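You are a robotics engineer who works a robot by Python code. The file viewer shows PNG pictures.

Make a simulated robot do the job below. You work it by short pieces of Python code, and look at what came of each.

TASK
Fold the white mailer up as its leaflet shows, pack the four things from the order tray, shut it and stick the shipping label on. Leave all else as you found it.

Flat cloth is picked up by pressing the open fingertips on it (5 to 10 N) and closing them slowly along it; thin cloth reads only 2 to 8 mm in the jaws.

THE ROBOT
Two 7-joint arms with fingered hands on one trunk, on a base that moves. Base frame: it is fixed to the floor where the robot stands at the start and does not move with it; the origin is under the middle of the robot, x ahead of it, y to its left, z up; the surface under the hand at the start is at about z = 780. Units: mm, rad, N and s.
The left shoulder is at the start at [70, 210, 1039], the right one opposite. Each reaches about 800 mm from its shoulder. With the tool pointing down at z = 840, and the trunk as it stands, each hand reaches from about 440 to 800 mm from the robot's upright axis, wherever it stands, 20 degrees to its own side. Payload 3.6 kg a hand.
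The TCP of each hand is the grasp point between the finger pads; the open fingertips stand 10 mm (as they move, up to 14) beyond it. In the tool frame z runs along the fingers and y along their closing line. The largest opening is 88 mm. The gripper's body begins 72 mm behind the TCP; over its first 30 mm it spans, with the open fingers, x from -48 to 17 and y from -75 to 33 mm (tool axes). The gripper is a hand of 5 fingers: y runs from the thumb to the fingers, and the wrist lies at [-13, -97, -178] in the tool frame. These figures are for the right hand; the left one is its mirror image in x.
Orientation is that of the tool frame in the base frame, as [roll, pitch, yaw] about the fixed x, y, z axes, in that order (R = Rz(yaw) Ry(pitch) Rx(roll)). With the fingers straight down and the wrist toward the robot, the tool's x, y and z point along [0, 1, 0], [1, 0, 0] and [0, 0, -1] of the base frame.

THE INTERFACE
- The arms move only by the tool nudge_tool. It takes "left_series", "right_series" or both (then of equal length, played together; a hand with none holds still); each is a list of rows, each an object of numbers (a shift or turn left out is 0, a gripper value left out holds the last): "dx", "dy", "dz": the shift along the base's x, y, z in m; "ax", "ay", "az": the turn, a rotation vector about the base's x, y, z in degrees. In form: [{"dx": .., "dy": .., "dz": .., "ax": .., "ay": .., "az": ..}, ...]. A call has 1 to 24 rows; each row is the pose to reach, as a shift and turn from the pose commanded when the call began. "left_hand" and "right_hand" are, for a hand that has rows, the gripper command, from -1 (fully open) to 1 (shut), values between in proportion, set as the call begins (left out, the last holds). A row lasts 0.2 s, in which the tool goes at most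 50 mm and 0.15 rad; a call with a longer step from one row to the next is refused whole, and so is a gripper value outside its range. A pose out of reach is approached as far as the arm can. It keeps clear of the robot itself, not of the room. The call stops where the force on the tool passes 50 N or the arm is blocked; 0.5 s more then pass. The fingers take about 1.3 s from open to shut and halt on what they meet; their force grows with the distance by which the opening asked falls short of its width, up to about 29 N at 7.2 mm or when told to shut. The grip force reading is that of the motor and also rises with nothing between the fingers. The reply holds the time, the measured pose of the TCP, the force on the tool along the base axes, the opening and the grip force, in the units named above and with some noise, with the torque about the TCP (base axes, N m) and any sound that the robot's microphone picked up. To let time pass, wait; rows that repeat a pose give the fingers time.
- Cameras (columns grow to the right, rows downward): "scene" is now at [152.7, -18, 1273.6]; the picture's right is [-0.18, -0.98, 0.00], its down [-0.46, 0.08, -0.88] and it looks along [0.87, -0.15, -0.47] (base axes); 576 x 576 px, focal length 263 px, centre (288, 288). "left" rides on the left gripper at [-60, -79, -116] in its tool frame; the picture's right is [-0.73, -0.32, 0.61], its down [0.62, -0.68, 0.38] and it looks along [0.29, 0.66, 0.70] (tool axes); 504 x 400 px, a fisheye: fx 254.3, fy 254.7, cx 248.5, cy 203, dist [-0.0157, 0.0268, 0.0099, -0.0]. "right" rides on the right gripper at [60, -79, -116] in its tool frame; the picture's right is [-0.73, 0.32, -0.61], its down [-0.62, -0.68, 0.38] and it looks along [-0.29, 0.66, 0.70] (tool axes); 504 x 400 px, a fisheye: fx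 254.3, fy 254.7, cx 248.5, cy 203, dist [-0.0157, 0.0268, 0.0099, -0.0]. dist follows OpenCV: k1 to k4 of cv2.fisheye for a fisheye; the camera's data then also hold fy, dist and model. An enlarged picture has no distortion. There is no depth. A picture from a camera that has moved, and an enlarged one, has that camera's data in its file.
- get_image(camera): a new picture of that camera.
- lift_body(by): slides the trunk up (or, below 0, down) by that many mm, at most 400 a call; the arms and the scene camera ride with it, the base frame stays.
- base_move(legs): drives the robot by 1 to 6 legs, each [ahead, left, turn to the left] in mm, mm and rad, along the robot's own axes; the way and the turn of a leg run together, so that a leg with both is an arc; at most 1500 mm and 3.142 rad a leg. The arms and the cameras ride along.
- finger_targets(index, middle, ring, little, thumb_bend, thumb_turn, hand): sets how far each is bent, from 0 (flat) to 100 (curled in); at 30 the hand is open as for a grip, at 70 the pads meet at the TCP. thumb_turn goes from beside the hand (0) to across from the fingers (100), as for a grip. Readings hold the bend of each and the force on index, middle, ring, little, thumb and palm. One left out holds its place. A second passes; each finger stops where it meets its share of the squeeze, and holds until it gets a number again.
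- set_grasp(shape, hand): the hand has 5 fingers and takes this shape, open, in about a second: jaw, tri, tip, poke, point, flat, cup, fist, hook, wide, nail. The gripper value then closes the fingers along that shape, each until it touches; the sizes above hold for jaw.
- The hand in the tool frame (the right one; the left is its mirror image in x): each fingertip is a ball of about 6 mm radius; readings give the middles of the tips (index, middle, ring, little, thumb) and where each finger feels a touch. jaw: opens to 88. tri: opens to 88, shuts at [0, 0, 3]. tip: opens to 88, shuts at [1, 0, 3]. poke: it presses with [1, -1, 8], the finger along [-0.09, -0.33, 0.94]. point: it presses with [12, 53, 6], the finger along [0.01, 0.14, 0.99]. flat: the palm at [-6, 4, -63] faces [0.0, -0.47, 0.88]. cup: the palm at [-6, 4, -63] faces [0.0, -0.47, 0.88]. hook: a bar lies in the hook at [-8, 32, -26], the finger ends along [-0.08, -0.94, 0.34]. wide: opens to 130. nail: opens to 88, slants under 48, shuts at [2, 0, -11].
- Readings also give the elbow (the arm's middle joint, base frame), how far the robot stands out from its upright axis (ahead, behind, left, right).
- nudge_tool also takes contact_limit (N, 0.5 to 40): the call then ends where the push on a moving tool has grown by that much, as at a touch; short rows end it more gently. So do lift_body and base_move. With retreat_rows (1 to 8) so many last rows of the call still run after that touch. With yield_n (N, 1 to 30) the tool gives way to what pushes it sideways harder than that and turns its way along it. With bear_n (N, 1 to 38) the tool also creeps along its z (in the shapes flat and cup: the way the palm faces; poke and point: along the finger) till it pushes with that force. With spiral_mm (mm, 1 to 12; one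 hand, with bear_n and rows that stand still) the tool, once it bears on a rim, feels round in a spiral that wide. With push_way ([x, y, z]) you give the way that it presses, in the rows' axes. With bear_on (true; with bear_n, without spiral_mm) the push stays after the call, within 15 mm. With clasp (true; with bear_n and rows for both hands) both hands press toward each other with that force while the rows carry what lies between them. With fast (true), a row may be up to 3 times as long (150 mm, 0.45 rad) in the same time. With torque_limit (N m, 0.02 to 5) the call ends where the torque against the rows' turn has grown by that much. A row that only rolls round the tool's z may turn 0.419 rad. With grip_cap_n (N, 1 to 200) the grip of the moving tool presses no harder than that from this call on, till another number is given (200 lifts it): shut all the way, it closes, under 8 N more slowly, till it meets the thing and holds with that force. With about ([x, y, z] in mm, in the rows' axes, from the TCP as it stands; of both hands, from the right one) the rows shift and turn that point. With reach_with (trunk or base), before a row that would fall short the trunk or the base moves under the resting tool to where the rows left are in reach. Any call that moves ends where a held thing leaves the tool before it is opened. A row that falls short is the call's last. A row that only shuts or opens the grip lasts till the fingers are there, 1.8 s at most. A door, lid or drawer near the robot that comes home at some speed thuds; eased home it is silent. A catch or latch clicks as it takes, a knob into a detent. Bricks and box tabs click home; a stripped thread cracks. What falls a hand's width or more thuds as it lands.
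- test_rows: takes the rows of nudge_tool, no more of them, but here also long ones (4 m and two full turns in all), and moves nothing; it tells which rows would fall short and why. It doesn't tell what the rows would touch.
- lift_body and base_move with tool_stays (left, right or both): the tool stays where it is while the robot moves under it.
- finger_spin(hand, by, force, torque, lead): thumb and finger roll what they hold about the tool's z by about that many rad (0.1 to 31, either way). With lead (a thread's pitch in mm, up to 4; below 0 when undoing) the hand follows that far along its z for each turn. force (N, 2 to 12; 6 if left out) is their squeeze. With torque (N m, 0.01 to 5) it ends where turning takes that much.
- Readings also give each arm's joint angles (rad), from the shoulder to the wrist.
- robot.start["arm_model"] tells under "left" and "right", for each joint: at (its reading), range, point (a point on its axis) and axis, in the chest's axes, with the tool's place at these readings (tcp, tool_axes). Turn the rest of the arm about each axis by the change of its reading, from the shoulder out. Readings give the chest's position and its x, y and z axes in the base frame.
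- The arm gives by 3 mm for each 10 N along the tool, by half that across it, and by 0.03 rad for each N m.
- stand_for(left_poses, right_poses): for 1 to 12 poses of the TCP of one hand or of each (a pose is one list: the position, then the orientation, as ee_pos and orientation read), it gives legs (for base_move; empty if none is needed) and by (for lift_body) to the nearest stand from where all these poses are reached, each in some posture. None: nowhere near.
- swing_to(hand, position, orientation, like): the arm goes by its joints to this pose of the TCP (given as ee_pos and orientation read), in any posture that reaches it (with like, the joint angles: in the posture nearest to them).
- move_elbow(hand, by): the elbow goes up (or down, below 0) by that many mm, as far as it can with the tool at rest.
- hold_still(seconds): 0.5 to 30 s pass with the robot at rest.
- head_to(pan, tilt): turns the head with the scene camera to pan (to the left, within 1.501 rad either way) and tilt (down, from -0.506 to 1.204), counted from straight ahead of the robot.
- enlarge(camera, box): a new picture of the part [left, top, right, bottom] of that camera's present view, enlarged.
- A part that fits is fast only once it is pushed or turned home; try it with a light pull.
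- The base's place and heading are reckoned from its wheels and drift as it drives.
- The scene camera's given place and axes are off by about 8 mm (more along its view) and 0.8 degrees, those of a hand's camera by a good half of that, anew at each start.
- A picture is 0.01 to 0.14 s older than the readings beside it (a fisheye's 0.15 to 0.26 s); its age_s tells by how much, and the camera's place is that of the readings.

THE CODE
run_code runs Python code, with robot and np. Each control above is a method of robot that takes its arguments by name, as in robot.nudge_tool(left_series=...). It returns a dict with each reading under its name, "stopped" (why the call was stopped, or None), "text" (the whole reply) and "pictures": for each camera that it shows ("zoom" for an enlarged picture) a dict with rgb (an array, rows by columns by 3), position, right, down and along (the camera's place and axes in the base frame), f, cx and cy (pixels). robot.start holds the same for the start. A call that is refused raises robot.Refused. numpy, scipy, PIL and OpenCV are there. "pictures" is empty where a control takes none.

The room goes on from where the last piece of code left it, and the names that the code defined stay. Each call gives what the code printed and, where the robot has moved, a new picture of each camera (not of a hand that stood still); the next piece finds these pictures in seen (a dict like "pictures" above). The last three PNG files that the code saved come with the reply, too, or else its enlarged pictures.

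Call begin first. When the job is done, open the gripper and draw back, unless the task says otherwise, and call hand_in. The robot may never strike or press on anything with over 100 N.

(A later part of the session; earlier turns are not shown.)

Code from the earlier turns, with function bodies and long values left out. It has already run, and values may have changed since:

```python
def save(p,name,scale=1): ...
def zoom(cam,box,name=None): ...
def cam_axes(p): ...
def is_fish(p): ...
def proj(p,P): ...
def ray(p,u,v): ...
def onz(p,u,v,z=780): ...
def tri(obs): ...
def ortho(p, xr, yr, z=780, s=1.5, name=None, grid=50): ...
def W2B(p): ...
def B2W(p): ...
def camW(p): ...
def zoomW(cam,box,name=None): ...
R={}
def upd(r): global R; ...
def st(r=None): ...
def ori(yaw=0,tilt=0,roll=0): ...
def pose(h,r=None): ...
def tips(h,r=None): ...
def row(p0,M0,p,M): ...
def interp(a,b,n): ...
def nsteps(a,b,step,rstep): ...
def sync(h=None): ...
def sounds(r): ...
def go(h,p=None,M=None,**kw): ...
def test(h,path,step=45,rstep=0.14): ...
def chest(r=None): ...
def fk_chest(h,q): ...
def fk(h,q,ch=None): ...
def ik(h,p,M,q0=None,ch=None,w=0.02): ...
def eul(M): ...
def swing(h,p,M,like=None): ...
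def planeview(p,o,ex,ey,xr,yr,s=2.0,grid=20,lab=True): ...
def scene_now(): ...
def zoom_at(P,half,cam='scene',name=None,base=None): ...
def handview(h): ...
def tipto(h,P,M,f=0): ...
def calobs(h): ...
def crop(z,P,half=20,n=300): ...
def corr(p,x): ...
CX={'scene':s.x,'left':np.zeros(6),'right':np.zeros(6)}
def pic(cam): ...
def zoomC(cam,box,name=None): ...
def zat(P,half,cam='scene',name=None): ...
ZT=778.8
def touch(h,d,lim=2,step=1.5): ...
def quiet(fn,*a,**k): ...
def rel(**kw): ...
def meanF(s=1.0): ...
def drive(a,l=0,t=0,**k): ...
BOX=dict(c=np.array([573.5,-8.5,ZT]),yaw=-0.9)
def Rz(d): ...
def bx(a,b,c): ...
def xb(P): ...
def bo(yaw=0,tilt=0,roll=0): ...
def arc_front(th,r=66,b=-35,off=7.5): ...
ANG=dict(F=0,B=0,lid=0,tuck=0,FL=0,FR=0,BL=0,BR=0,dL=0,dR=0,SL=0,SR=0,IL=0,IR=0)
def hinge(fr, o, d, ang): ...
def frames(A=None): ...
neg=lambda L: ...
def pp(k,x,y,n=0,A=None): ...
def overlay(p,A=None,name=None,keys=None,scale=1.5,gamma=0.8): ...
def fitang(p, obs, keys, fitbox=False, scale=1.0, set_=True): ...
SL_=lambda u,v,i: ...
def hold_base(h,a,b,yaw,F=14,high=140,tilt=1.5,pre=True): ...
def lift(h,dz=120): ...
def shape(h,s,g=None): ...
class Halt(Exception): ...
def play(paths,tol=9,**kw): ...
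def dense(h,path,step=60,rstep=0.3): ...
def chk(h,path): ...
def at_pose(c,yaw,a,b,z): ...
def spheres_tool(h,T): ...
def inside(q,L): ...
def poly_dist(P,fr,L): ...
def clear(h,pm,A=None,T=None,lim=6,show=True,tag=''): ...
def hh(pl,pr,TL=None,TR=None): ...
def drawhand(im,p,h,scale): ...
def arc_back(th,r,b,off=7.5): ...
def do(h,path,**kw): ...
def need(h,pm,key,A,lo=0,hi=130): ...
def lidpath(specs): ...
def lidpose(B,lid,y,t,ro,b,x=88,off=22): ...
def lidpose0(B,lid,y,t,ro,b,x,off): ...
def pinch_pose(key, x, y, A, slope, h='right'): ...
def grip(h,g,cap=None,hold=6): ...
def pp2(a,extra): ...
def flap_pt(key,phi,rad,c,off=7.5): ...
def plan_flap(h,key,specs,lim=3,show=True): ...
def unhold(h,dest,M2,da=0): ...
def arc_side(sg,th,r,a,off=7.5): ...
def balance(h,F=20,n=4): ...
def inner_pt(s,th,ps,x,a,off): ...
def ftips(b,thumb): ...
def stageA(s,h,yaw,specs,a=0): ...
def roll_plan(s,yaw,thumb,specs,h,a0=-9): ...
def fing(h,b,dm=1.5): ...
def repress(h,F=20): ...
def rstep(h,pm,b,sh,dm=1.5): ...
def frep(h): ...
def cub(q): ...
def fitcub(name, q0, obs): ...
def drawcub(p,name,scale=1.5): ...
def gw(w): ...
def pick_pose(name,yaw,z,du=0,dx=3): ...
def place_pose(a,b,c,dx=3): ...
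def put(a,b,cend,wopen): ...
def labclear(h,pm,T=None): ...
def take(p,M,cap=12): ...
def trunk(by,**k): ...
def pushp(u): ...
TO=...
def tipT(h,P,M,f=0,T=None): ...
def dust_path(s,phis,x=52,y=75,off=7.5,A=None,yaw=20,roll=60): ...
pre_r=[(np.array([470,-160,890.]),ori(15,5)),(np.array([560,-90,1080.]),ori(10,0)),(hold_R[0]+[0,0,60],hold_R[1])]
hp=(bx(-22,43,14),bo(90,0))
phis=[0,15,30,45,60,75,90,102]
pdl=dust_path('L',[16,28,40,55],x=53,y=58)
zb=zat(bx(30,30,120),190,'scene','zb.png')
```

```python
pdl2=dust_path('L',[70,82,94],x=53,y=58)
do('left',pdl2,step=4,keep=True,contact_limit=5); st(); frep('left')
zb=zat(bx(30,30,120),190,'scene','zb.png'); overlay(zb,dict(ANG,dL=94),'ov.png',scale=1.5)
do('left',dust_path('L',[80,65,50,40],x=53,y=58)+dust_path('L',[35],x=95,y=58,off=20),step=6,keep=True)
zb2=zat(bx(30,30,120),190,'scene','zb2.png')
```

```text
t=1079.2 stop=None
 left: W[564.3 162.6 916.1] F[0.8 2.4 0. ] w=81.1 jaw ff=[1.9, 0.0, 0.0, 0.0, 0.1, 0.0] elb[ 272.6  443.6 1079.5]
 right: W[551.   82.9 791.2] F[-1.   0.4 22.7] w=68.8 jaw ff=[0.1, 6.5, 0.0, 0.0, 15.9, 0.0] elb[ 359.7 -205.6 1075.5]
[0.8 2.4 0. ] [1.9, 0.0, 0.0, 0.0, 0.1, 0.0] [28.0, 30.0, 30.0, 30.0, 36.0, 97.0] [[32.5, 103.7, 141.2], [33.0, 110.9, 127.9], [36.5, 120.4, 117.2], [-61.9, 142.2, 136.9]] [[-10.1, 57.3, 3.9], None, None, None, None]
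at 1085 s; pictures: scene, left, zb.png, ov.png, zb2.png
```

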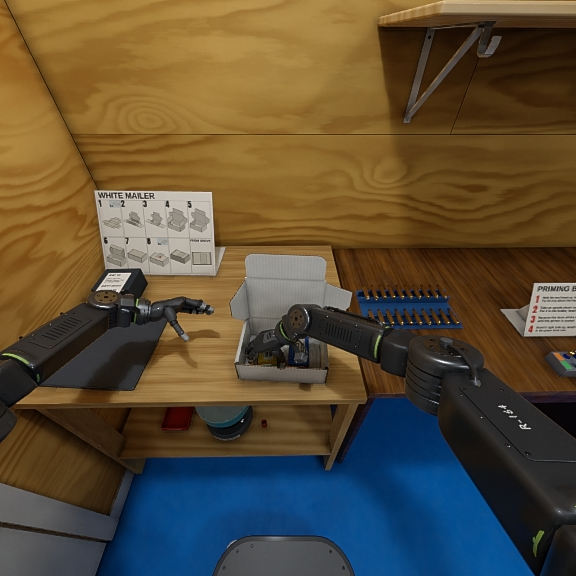

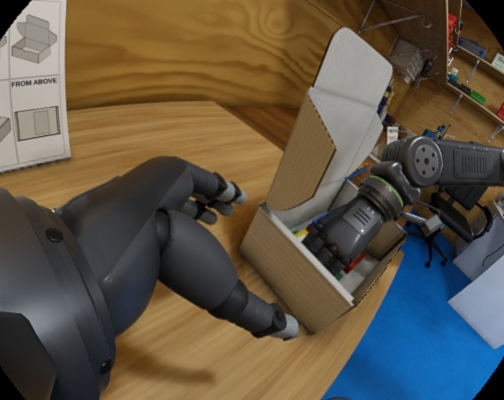

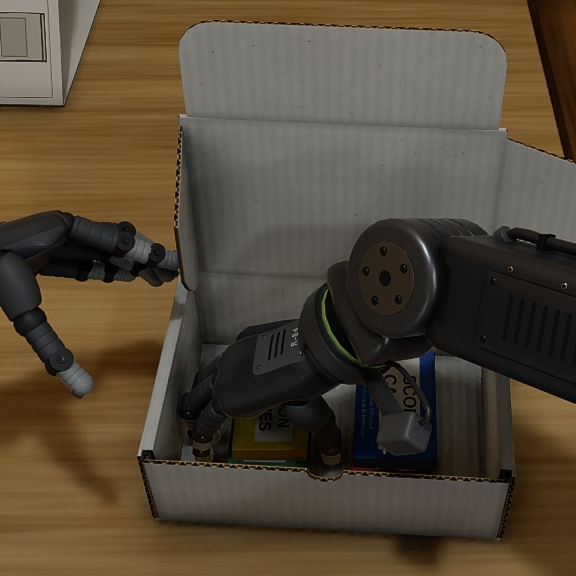

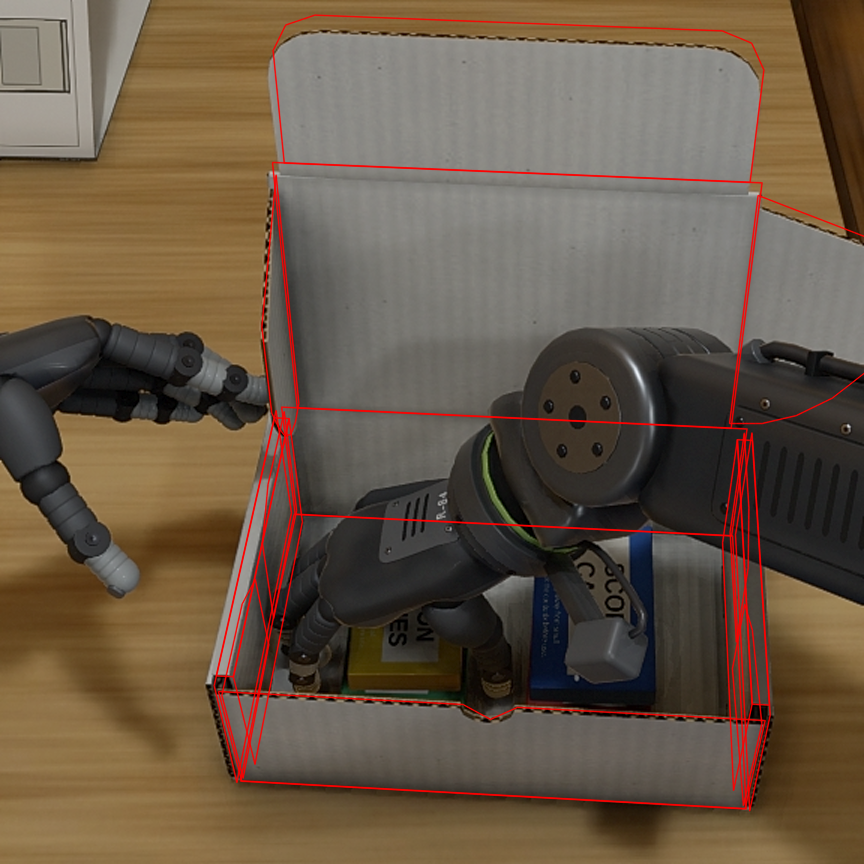

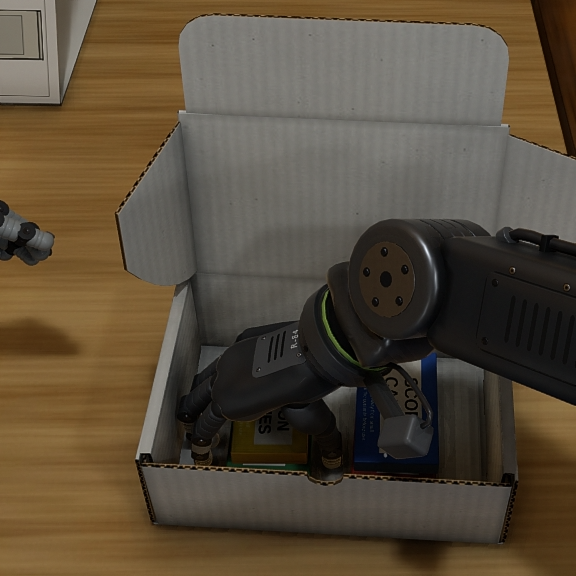

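```python
fitang(zb2,[('lid',141.5,103,179,111),('lid',141.5,-103,510,125),('F',78,-110.5,140,461),('F',78,110.5,513,484),('F',0,110.5,499,542),('F',0,-110.5,156,523),('dL',70,-110,117,213),('dL',70,-63,126,270),('F',67,0,325,484)],['F','lid','dL'],fitbox=True)
sync('right'); p,M=pose('right')
play({'right':[(p+[0,0,8],M),(p+[-3,0,125],M)]},step=15,quiet=True)
pre_r=[(bx(-30,-60,170),bo(70,0)),(bx(-30,-260,170),bo(25,0,30)),dust_path('R',[4],x=100,y=58,off=22)[0]]
do('right',pre_r,step=30,grip={'right':-1})
hpL=bo(-90,1.5)
for pm in [(bx(-22,-43,140),hpL),(bx(-22,-43,14),hpL)]: clear('left',pm,{'lid':8,'dR':100},T=[[-5,42,3],[9,43,3],[23,43,0],[35,42,-13],[0,-44,2]],lim=10)
do('left',[(bx(-50,230,170),bo(-30,0,-30)),(bx(-45,60,170),bo(-70,0)),(bx(-22,-43,140),hpL)],step=30,grip={'left':gw(73)})
play({'left':[(bx(-22,-43,45),hpL)]},step=20,keep=True)
zb=zat(bx(0,-30,30),120,'scene','zb.png'); print(xb(tips('left')).round(0)); st()
```

```text
{'F': 87.8, 'lid': -1.0, 'dL': 65.4} {'c': array([572.2,  36.8, 778.8]), 'yaw': np.float64(-3.2798955179921734)} res [-0.3 -0.7  0.3 -0.   1.2  1.2 -1.4  0.1 -1.2  0.7  1.3 -0.1 -0.2  0.5  0.1 -0.1  0.2 -1. ]
STOPPED: stopped in row 4 (right hand): the held thing left the tool; the commanded pose is now the measured one
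Traceback (most recent call last):
  File "code172", line 3, in <module>
    play({'right':[(p+[0,0,8],M),(p+[-3,0,125],M)]},step=15,quiet=True)
    ~~~~^^^^^^^^^^^^^^^^^^^^^^^^^^^^^^^^^^^^^^^^^^^^^^^^^^^^^^^^^^^^^^^
  File "code39", line 7, in play
    raise Halt(r['stopped'])
Halt: stopped in row 4 (right hand): the held thing left the tool; the commanded pose is now the measured one
at 1088 s; pictures: scene, right
```

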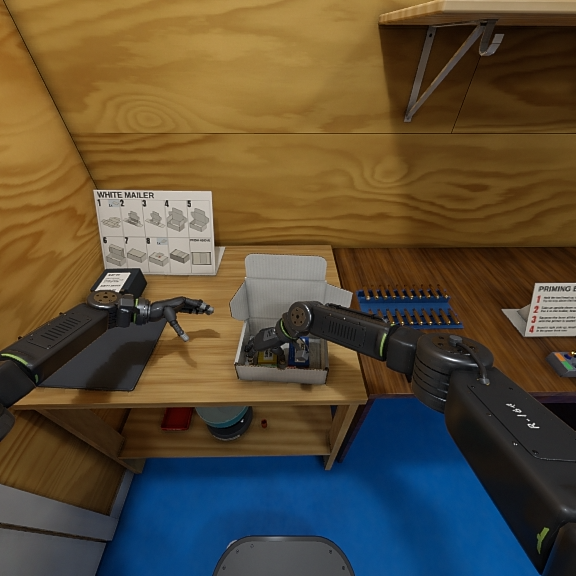

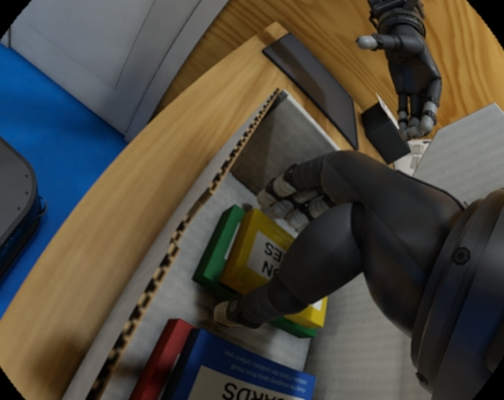

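```python
frep('right'); print(R['right_grip_width'])
def up_out(h,d,step=15):
    p,M=pose(h); tgt=p+np.asarray(d,float)
    for k in range(3):
        try: play({h:[(tgt,M)]},step=step,quiet=True); return
        except Halt as e:
            if 'held thing' not in str(e): raise
if R['right_grip_width']>65:
    up_out('right',[-3,0,95])
    pre_r=[(bx(-30,-60,170),bo(70,0)),(bx(-30,-260,170),bo(25,0,30)),dust_path('R',[4],x=100,y=58,off=22)[0]]
    do('right',pre_r,step=30,grip={'right':-1})
    hpL=bo(-90,1.5)
    for pm in [(bx(-22,-43,140),hpL),(bx(-22,-43,14),hpL)]: clear('left',pm,{'lid':8,'dR':100},T=[[-5,42,3],[9,43,3],[23,43,0],[35,42,-13],[0,-44,2]],lim=10)
    clear('left',(bx(-50,230,170),bo(-30,0,-30)),lim=15); clear('left',(bx(-55,140,170),bo(-50,0,-15)),lim=15); clear('left',(bx(-45,60,170),bo(-70,0)),lim=15)
st()
```

```text
[-0.4 -0.7 -0.2] [0.0, 0.1, 0.0, 0.0, 0.0, 0.0] [37.0, 37.0, 37.0, 38.0, 38.0, 98.0] [[-28.6, 86.6, 22.2], [-14.9, 85.8, 21.3], [-1.3, 87.8, 24.0], [-23.5, -0.2, 20.1]] None
71.9
 left dR/ringP:-7 dR/ring:-7 dR/little:-0 dR/littleP:3 dR/middleP:3 dR/middle:4
 left base/thumb:1 base/index:3 base/middle:3 table/thumb:4 IR/middleP:5 IR/middle:5 table/index:6 base/ring:6 table/middle:6 FR/middleP:7 FR/middle:7 IR/ringP:9 IR/ring:9 table/ring:9
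 left clear
 left dL/little:6 dL/littleP:9
 left clear
t=1096.6 stop=None
 left: W[585.5 247.4 915.2] F[-0.3  0.3 -0.9] w=81.0 jaw ff=[0.0, 0.0, 0.1, 0.1, 0.1, 0.1] elb[ 277.9  441.5 1087.3]
 right: W[ 612.3 -191.3  910.2] F[0.  0.2 0.4] w=80.7 jaw ff=[0.0, 0.1, 0.0, 0.0, 0.1, 0.0] elb[ 287.4 -372.5 1087.5]
at 1097 s; pictures: scene, right
```

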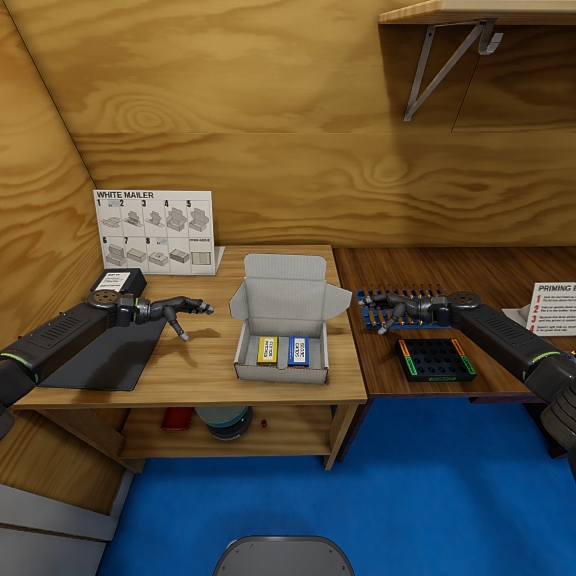

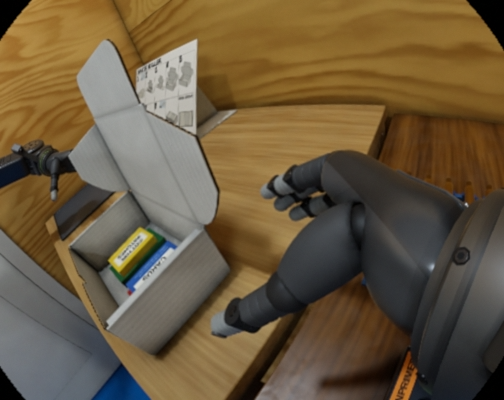

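```python
do('left',[(bx(-80,240,160),bo(-30,0,-30)),(bx(-80,140,160),bo(-55,0,-10)),(bx(-55,40,160),bo(-80,0)),(bx(-22,-43,135),hpL)],step=30,grip={'left':gw(73)})
play({'left':[(bx(-22,-43,45),hpL)]},step=20,keep=True)
zb=zat(bx(0,-30,30),120,'scene','zb.png'); print(xb(tips('left')).round(0)); st()
```

```text
[[-28. -87.  43.]
 [-15. -86.  42.]
 [ -0. -87.  46.]
 [ 12. -87.  59.]
 [-24.  -1.  42.]]
t=1104.7 stop=None
 left: W[546.   -6.1 823.5] F[ 0.  -0.3  0.1] w=72.3 jaw ff=[0.1, 0.0, 0.0, 0.1, 0.0, 0.0] elb[ 348.9  285.2 1071.7]
 right: W[ 612.8 -192.   910.5] F[-0.9 -0.7  0.3] w=80.7 jaw ff=[0.1, 0.1, 0.1, 0.1, 0.0, 0.0] elb[ 288.9 -372.5 1087.6]
at 1105 s; pictures: scene, left, zb.png
```

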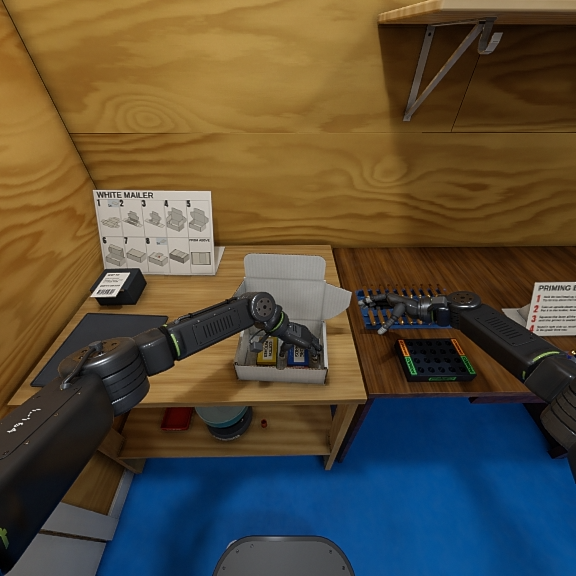

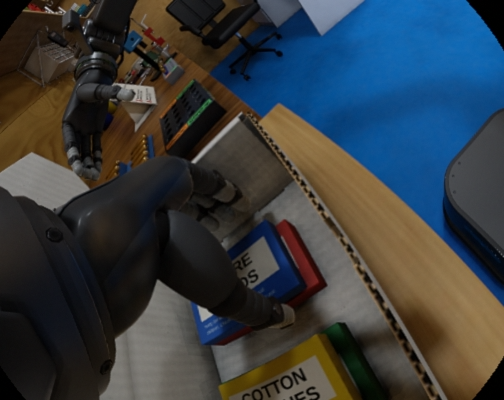

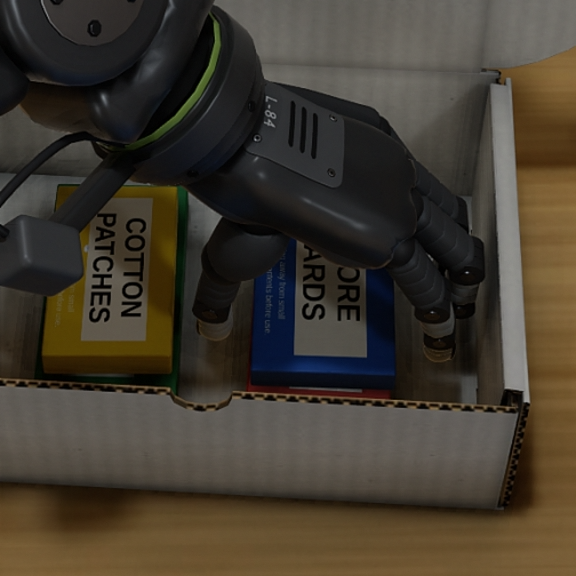

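```python
play({'left':[(bx(-22,-43,19),hpL)]},step=6,keep=True,contact_limit=3)
quiet(touch,'left',[0,0,-12],3); repress('left',22); frep('left')
do('right',[dust_path('R',[4],x=100,y=58,off=22)[0],dust_path('R',[4],x=53,y=58,off=18)[0]],step=12,contact_limit=3)
assert not R['stopped']
repress('left',22)
do('right',dust_path('R',[4,16,28,40,55],x=53,y=58),step=4,keep=True,contact_limit=5); st(); frep('right')
zb=zat(bx(30,-30,120),190,'scene','zb.png'); overlay(zb,dict(ANG,dR=55),'ov.png',scale=1.5)
```

```text
repress left 23.92
[-2.9  1.2 23.6] [0.0, 8.8, 0.0, 0.1, 15.2, 0.1] [37.0, 37.0, 37.0, 37.0, 36.0, 98.0] [[-26.7, -86.4, 11.3], [-12.9, -85.6, 11.0], [1.0, -86.5, 14.4], [-23.2, 0.5, 9.3]] [None, [8.2, 43.9, 10.2], None, None, [-2.6, -48.8, 7.5]]
SOUND ['heard: click, click']
t=1124.4 stop=None
 left: W[547.3  -5.6 790.9] F[-1.7 -2.1 23.1] w=71.4 jaw ff=[0.1, 5.8, 0.1, 0.0, 16.5, 0.0] elb[ 346.8  265.1 1059.6]
 right: W[ 561.9 -121.1  914.9] F[ 1.4 -0.9 -0.4] w=79.3 jaw ff=[2.2, 0.0, 0.1, 0.0, 0.1, 0.0] elb[ 253.6 -398.7 1080.1]
[ 1.4 -0.9 -0.4] [2.2, 0.0, 0.1, 0.0, 0.1, 0.0] [38.0, 30.0, 30.0, 30.0, 35.0, 97.0] [[34.3, -138.8, 138.4], [45.7, -143.3, 127.0], [49.2, -151.0, 115.8], [-49.1, -175.0, 135.4]] [[7.1, 38.4, 7.7], None, None, None, None]
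at 1125 s; pictures: scene, right, left, zb.png, ov.png
```

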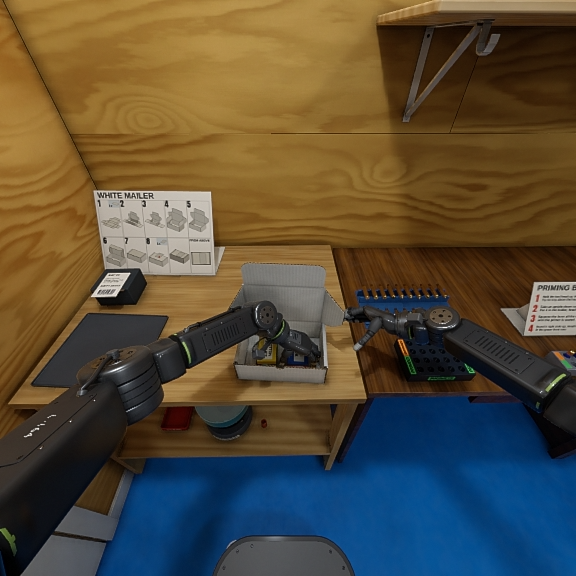

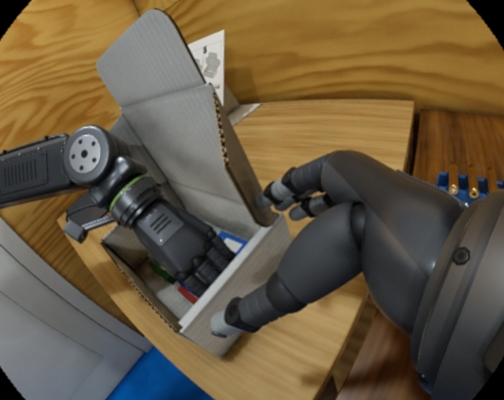

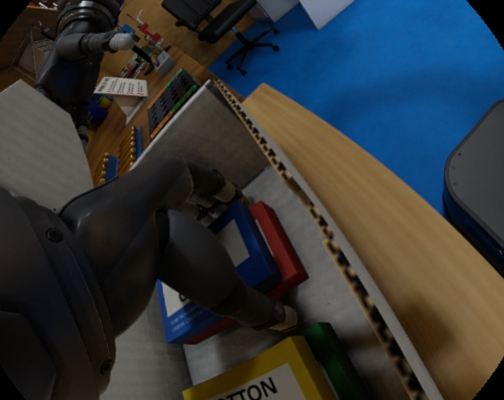

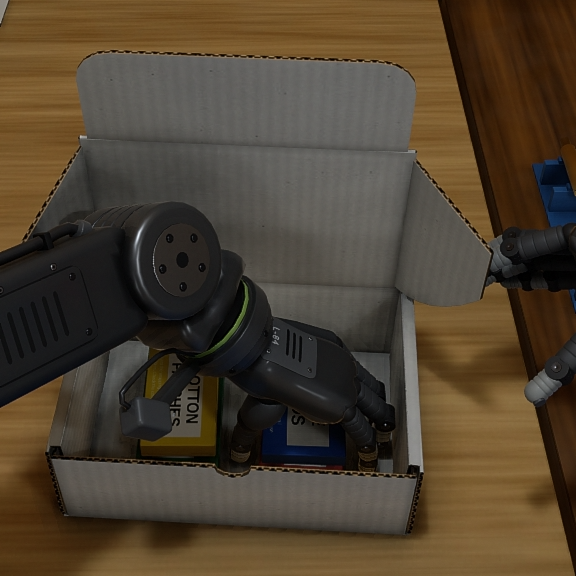

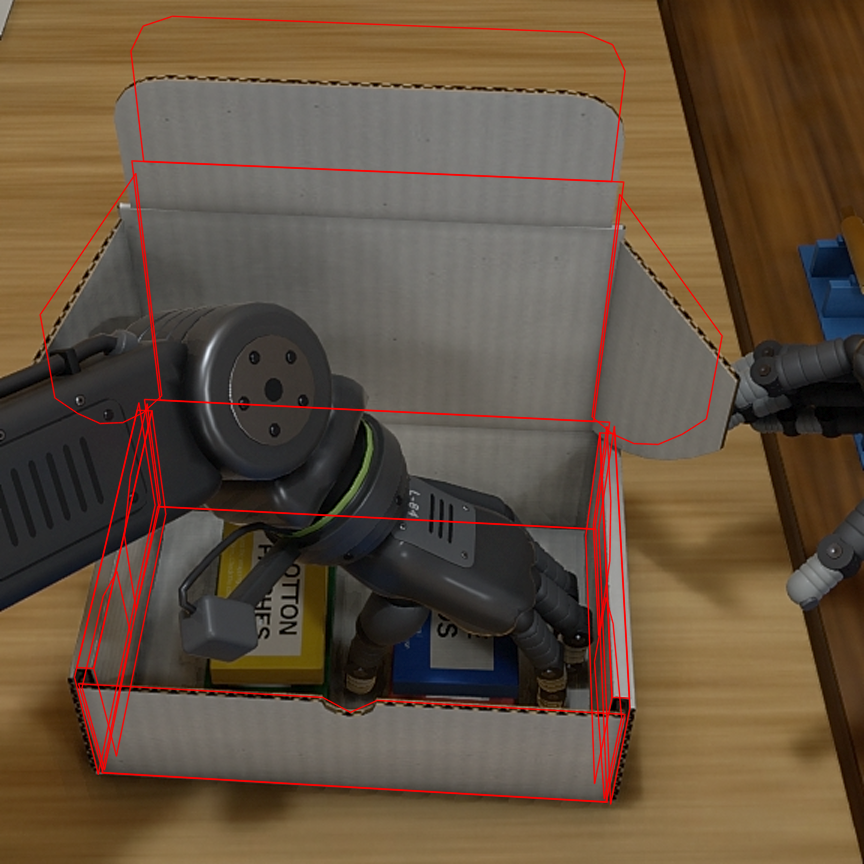

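```python
A0=dict(ANG); B0=dict(BOX)
fitang(zb,[('lid',141.5,103,80,137),('lid',141.5,-103,416,151),('F',78,-110.5,50,457),('F',78,110.5,418,476),('F',0,110.5,405,534),('F',0,-110.5,66,516),('dR',70,110,492,251),('dR',70,63,482,298),('F',67,0,233,476)],['F','lid','dR'],fitbox=True)
zat(bx(65,-108,85),45,'scene','z1.png'); zat(bx(65,-108,85),50,'right','z2.png'); zat(bx(-35,-104,5),45,'left','z3.png')
```

```text
{'F': 87.7, 'lid': 9.6, 'dR': 46.8} {'c': array([571.5,  37.1, 778.8]), 'yaw': np.float64(-3.049239303655405)} res [-0.8 -0.4  0.3 -0.4  1.   0.2 -1.1  0.3 -1.   0.4  1.4  0.2  0.8  1.3 -0.7 -1.1  0.1 -0.2]
at 1128 s; pictures: z1.png, z2.png, z3.png
```

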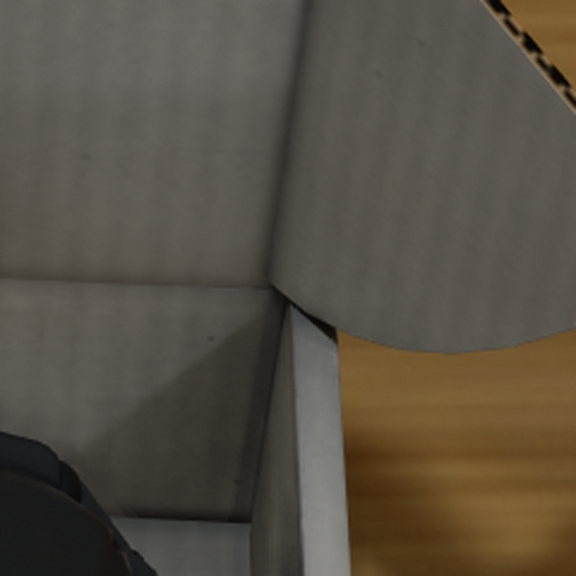

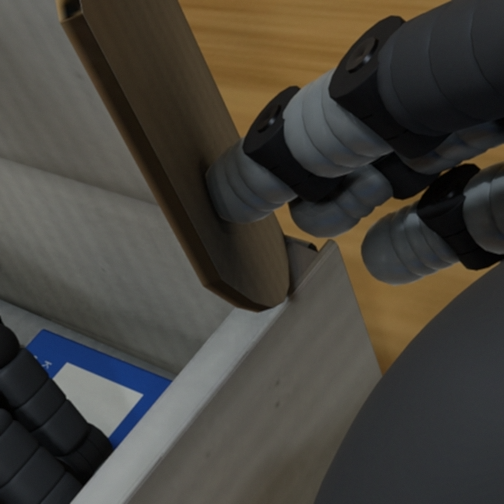

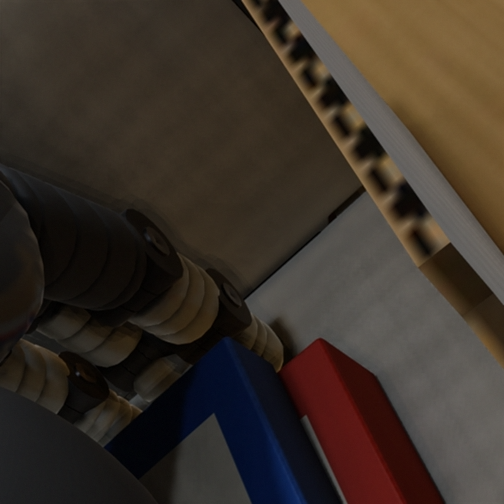

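```python
ANG['lid']=0
pth=dust_path('R',[60],x=47,y=58,yaw=28)+dust_path('R',[72],x=45,y=58,yaw=35)
do('right',pth,step=3,keep=True,contact_limit=5); frep('right')
do('right',dust_path('R',[84,93],x=45,y=58,yaw=35),step=3,keep=True,contact_limit=5); frep('right'); st()
zb=zat(bx(30,-30,120),190,'scene','zb.png'); overlay(zb,dict(ANG,dR=93),'ov.png',scale=1.5)
```

```text
[ 0.3 -3.1 -0.6] [2.8, 0.0, 0.0, 0.0, 0.1, 0.1] [39.0, 30.0, 30.0, 30.0, 35.0, 97.0] [[32.7, -127.1, 136.5], [44.1, -127.6, 125.8], [49.4, -134.0, 114.5], [-39.7, -182.3, 133.8]] [[7.5, 44.6, 8.9], None, None, None, None]
[-0.2 -2.9 -1.3] [2.3, 0.1, 0.0, 0.0, 0.1, 0.0] [37.0, 30.0, 30.0, 30.0, 35.0, 97.0] [[28.2, -109.3, 138.2], [39.5, -110.7, 127.5], [44.9, -117.1, 116.3], [-43.9, -166.0, 135.7]] [[8.8, 45.7, 9.6], None, None, None, None]
t=1133.3 stop=None
 left: W[547.4  -5.7 791. ] F[-1.  -1.9 22.1] w=72.9 jaw ff=[0.1, 5.8, 0.1, 0.0, 16.3, 0.1] elb[ 349.2  267.3 1060.9]
 right: W[ 562.2 -100.   915.3] F[-0.2 -2.9 -1.3] w=79.6 jaw ff=[2.3, 0.1, 0.0, 0.0, 0.1, 0.0] elb[ 291.  -358.7 1079.4]
at 1134 s; pictures: scene, right, zb.png, ov.png
```

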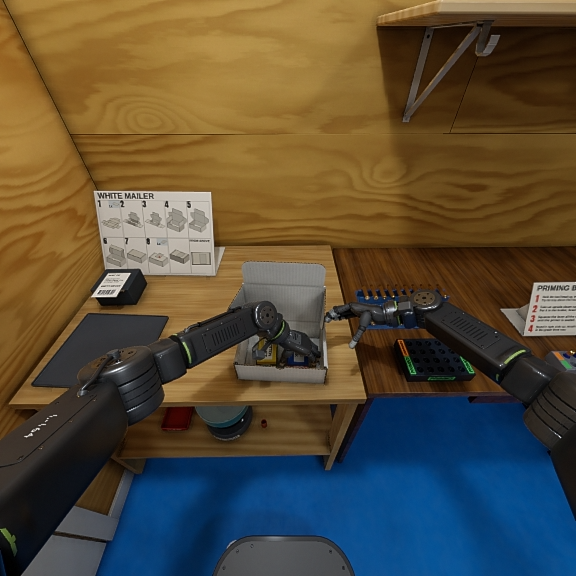

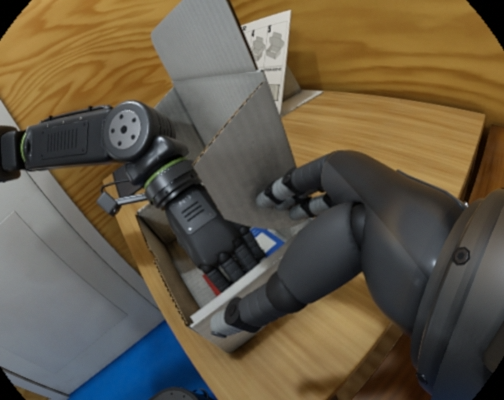

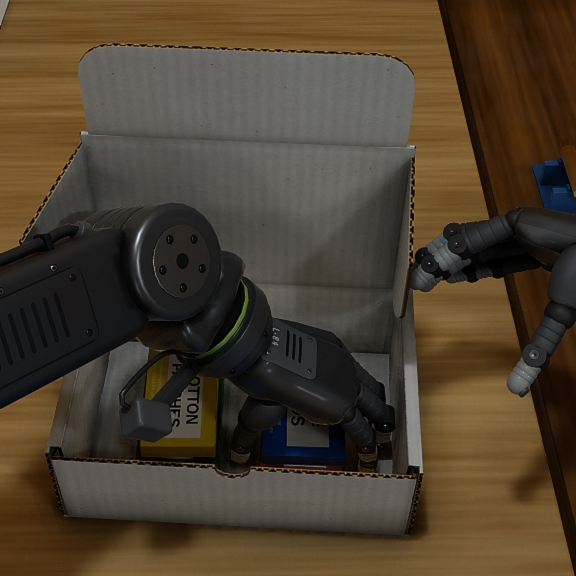

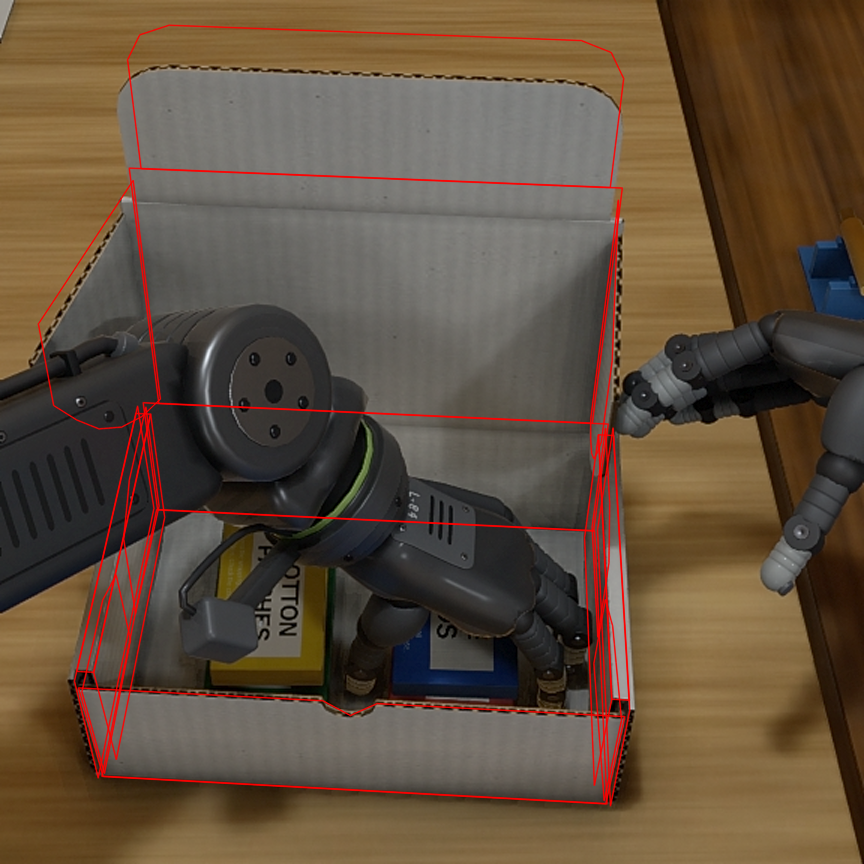

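```python
do('right',dust_path('R',[80,65,50,40],x=47,y=58,yaw=35)+dust_path('R',[35],x=95,y=58,off=20,yaw=30),step=6,keep=True)
sync('left'); up_out('left',[0,0,12],8); frep('left')
z3=zat(bx(-35,-104,5),45,'left','z3.png')
up_out('left',[-25,0,100]); st()
do('left',[(bx(-70,40,165),bo(-80,0)),(bx(-85,150,160),bo(-55,0,-10)),(bx(-70,250,160),bo(-30,0,-40))],step=30,grip={'left':-1})
zb=zat(bx(30,0,120),200,'scene','zb.png')
```

```text
[0.7 0.8 0.5] [0.1, 0.0, 0.0, 0.1, 0.0, 0.1] [37.0, 37.0, 37.0, 37.0, 39.0, 98.0] [[-27.8, -85.8, 12.6], [-13.1, -85.1, 12.5], [0.6, -85.9, 15.5], [-22.6, 0.6, 11.4]] None
t=1143.5 stop=None
 left: W[521.5  -2.7 892.6] F[-0.2  0.9  0.4] w=72.8 jaw ff=[0.1, 0.0, 0.0, 0.0, 0.0, 0.0] elb[ 354.9  327.1 1102.6]
 right: W[ 562.7 -182.1  913.2] F[-0.5  0.4 -0.3] w=82.3 jaw ff=[0.0, 0.0, 0.1, 0.0, 0.0, 0.0] elb[ 266.9 -386.2 1084.1]
at 1147 s; pictures: scene, right, left, z3.png, zb.png
```

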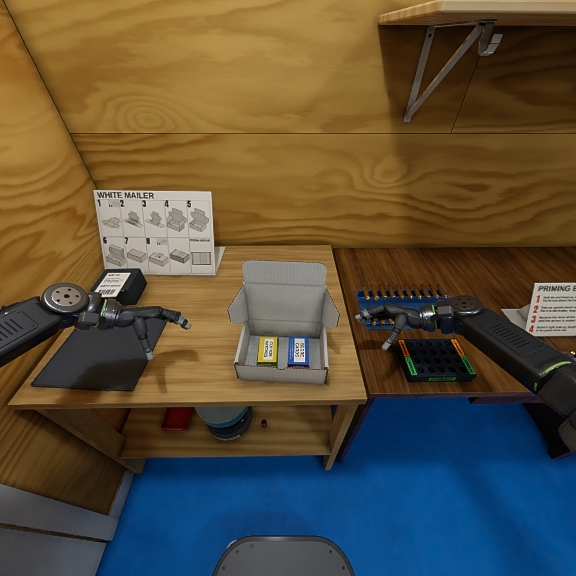

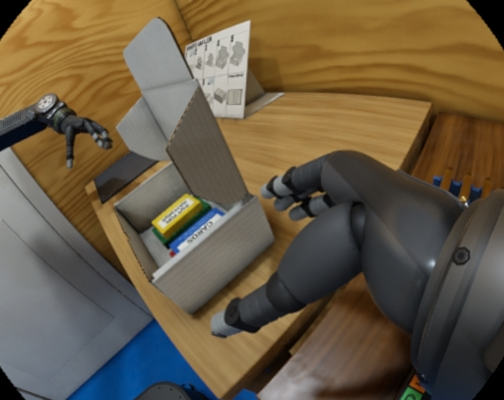

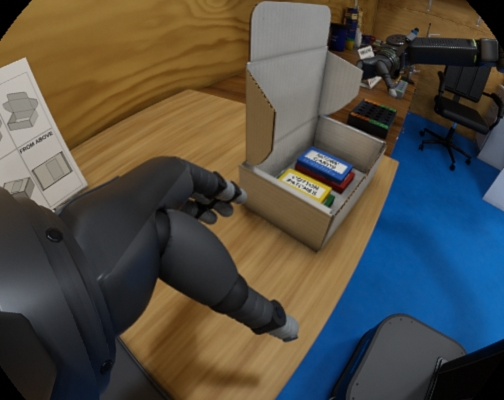

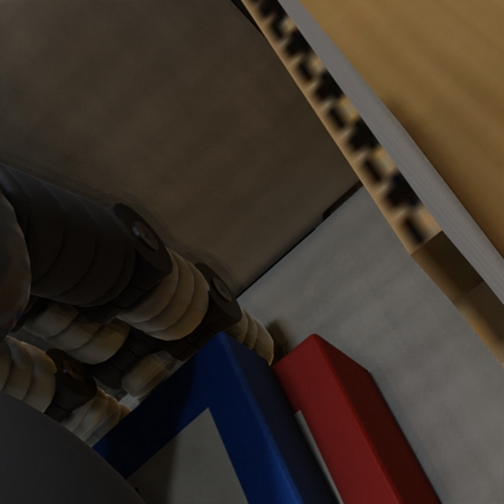

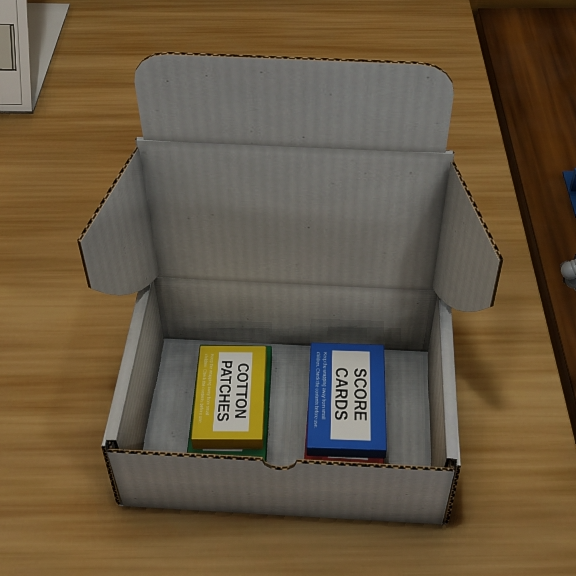

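```python
fitang(zb,[('lid',141.5,103,137,139),('lid',141.5,-103,455,152),('F',78,-110.5,106,448),('F',78,110.5,455,468),('F',0,110.5,443,523),('F',0,-110.5,121,507),('dL',70,-110,80,241),('dL',70,-63,90,287),('dR',70,110,500,258),('dR',70,63,493,305),('F',67,0,281,469),('tuck',72,0,296,57),('B',78,0,296,283)],['F','B','lid','dL','dR','tuck'],fitbox=True)
overlay(zb,ANG,'ov.png',scale=1.5)
zl=zat(bx(40,0,150),130,'left','zl.png'); overlay(zl,ANG,'ov2.png',scale=1.5)
```

```text
{'F': 88.3, 'B': 91.3, 'lid': -0.3, 'dL': 65.5, 'dR': 64.2, 'tuck': 1.2} {'c': array([571.5,  36.7, 778.8]), 'yaw': np.float64(-3.077864559944883)} res [-0.4 -1.5 -0.2 -1.   1.7  1.1 -0.5  0.2 -0.9  0.9  1.8 -0.4 -0.3 -0.3  0.2  0.6  1.4  0.9 -0.7  1.  -0.3 -1.1 -1.  -0.1 -0.8 -0.3]
at 1147 s; pictures: ov.png, zl.png, ov2.png
```

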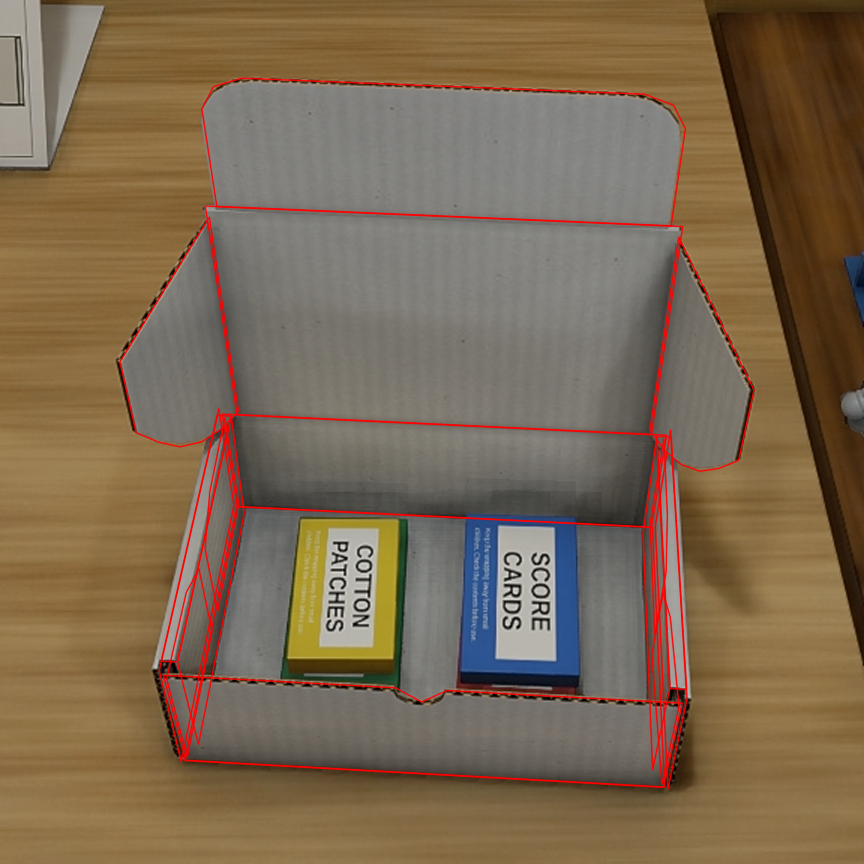

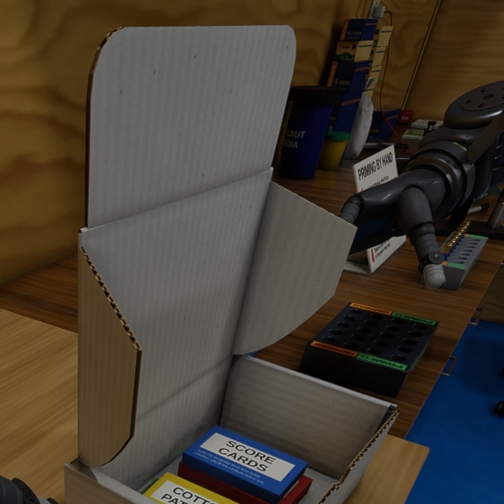

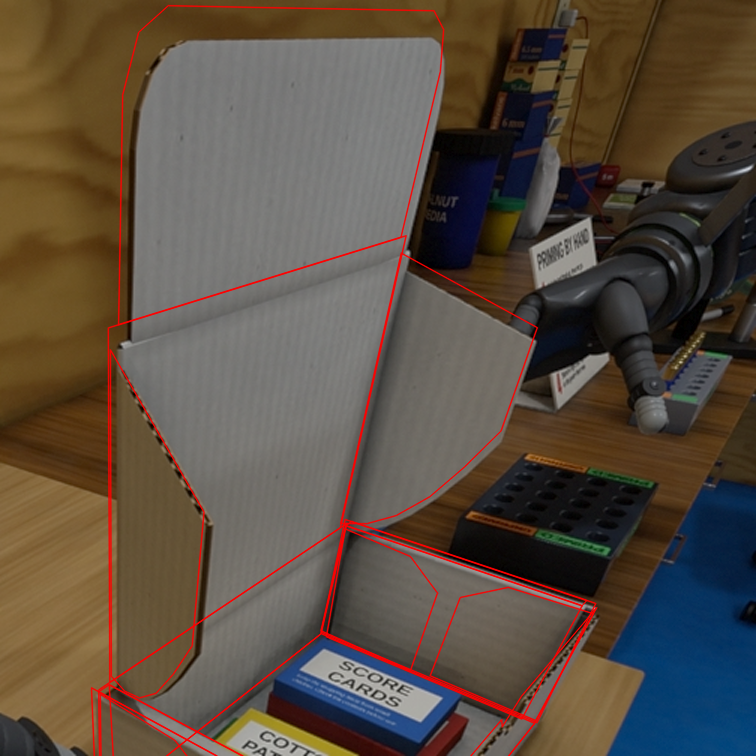

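```python
zr=zat(bx(40,0,150),150,'right','zr.png')
for nm,o in {'lidL':[(zb,137,139),(zl,80,231)],'lidR':[(zb,455,152),(zl,272,168)],'dLtip':[(zb,80,241),(zl,139,349)],'dRtip':[(zb,500,258),(zl,357,227)],'tuckL':[(zb,162,54),(zl,122,28)],'tuckR':[(zb,425,63),(zl,280,26)],'FtopR':[(zb,455,468),(zl,396,411)],'hingeR':[(zb,433,290),(zl,231,356)],'blueBR':[(zb,384,344),(zl,307,461)]}.items():
    X,e=tri(o); print(nm,xb(X).round(1),np.round(e,1))
print(CX['left'],CX['right'],CX['scene'])
```

```text
lidL [ 66.2 101.9 217.7] [2.6 2.6]
lidR [  67.9 -104.   216.6] [2.7 2.7]
dLtip [  4.6 130.8 186.3] [1.7 1.7]
dRtip [   6.4 -131.7  185. ] [2.9 2.9]
tuckL [ 64.   78.1 288.5] [3.4 3.4]
tuckR [ 69.7 -78.7 286.8] [2.1 2.1]
FtopR [ -74.6 -111.    75.4] [1.9 1.9]
hingeR [  67.3 -102.3   78.8] [2.6 2.6]
blueBR [-13.4 -57.7  64.4] [35.8 35.8]
[0. 0. 0. 0. 0. 0.] [0. 0. 0. 0. 0. 0.] [ 4.7  1.2 -0.8  0.   0.  -0. ]
at 1147 s; pictures: zr.png
```

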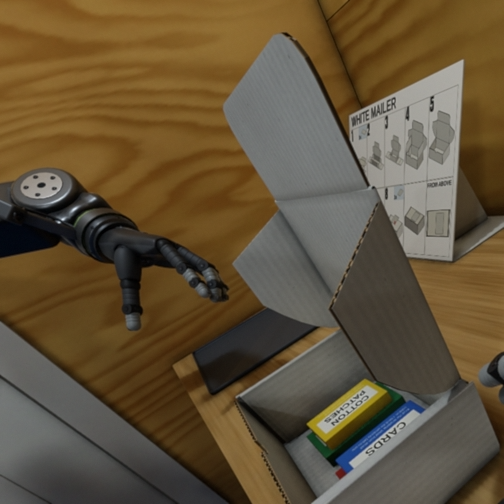

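```python
def tuck_pose(t,lead,x=50,y=5):
    P=pp('tuck',x,y,0,{'tuck':t}); return (P,pinch_pose('tuck',x,y,{'tuck':t+lead},0)[1])
spec=[(1,0),(8,6),(18,10),(30,10),(45,6),(60,2),(75,-3),(90,-8),(103,-12)]
pt=[tuck_pose(*s) for s in spec]
TC={'right':[[5,6,3],[-9,6,3],[-23,6,0],[-36,8,-10],[0,-7,3]]}
for s,pm in zip(spec,pt): clear('right',pm,{'tuck':s[0]},T=TC['right'],lim=-1,tag=s); 
c0,C0=chest()
for dz in (0,-100,-160):
    q=None; print('dz',dz)
    for s,pm in list(zip(spec,pt))[::2]:
        q,e,ea,pts=ik('right',pm[0],pm[1],q0=q,ch=(c0+[0,0,dz],C0)); print(s,q.round(2),round(e,1),round(ea,1),pts[3].round(0))
for k,v in clear('right',pt[-1],{'tuck':103},T=TC['right'],lim=25,show=False).items():
    if k[0]!='tuck': print(k,round(v))
```

```text
(1, 0) right tuck/thumb:-2 tuck/middle:-1 tuck/index:-1 tuck/ring:-1
(8, 6) right tuck/thumb:-2 tuck/ring:-2 tuck/middle:-1 tuck/index:-1
(18, 10) right tuck/thumb:-2 tuck/ring:-2 tuck/little:-1 tuck/middle:-1 tuck/index:-1
(30, 10) right tuck/thumb:-2 tuck/ring:-2 tuck/little:-1 tuck/index:-1 tuck/middle:-1
(45, 6) right tuck/thumb:-2 tuck/ring:-2 tuck/middle:-1 tuck/index:-1
(60, 2) right tuck/thumb:-2 tuck/ring:-2 tuck/middle:-1 tuck/index:-1
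(75, -3) right tuck/middle:-2 tuck/index:-2 tuck/ring:-2 tuck/thumb:-1
(90, -8) right tuck/index:-2 tuck/middle:-2 tuck/ring:-2 tuck/thumb:-1
(103, -12) right tuck/index:-2 tuck/middle:-2 tuck/ring:-2 tuck/thumb:-1
dz 0
(1, 0) [ 1.5  0.2 -1.5  1.4  0.8 -1.4  1.2] 0.0 0.0 [ 392. -224. 1203.]
(18, 10) [ 1.6  0.3 -1.8  1.8  0.4 -1.4  1.8] 0.0 0.0 [ 390. -242. 1225.]
(45, 6) [ 2.  -0.2 -2.6  1.8  0.5 -1.4  2.6] 8.9 5.5 [ 366. -112. 1338.]
(75, -3) [ 1.9 -0.  -2.6  1.8  0.1 -1.4  2.6] 43.5 23.2 [ 387. -154. 1294.]
(103, -12) [ 0.6  0.2 -1.3  1.2 -1.7 -1.4  2. ] 0.0 0.0 [ 274. -200.  978.]
dz -100
(1, 0) [ 1.8  0.2 -1.6  1.4  1.1 -1.4  1.2] 0.0 0.0 [ 386. -219. 1189.]
(18, 10) [ 1.8  0.3 -1.8  1.8  0.6 -1.4  1.7] 0.0 0.0 [ 380. -245. 1196.]
(45, 6) [ 2.3 -0.1 -2.5  1.9  0.6 -1.4  2.6] 0.0 0.0 [ 330. -118. 1304.]
(75, -3) [ 2.3 -0.3 -2.6  1.9  0.6 -1.4  2.7] 28.6 17.9 [ 316.  -80. 1305.]
(103, -12) [ 0.8  0.3 -1.4  1.6 -1.4 -1.4  1.8] 0.0 0.0 [ 312. -234.  918.]
dz -160
(1, 0) [ 1.9  0.2 -1.6  1.2  1.3 -1.4  1.1] 0.0 0.0 [ 374. -208. 1173.]
(18, 10) [ 1.9  0.3 -1.7  1.7  0.8 -1.4  1.6] 0.0 0.0 [ 370. -245. 1168.]
(45, 6) [ 2.3  0.1 -2.3  1.9  0.6 -1.4  2.4] 0.0 0.0 [ 326. -170. 1258.]
(75, -3) [ 2.5 -0.3 -2.6  2.   0.7 -1.4  2.7] 20.9 12.3 [ 280.  -66. 1276.]
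(103, -12) [ 2.5 -0.4 -2.6  1.9  0.7 -1.4  2.8] 50.2 29.9 [ 269.  -43. 1272.]
('F', 'cam') 25
at 1147 s; pictures: none, as the robot has not moved
```

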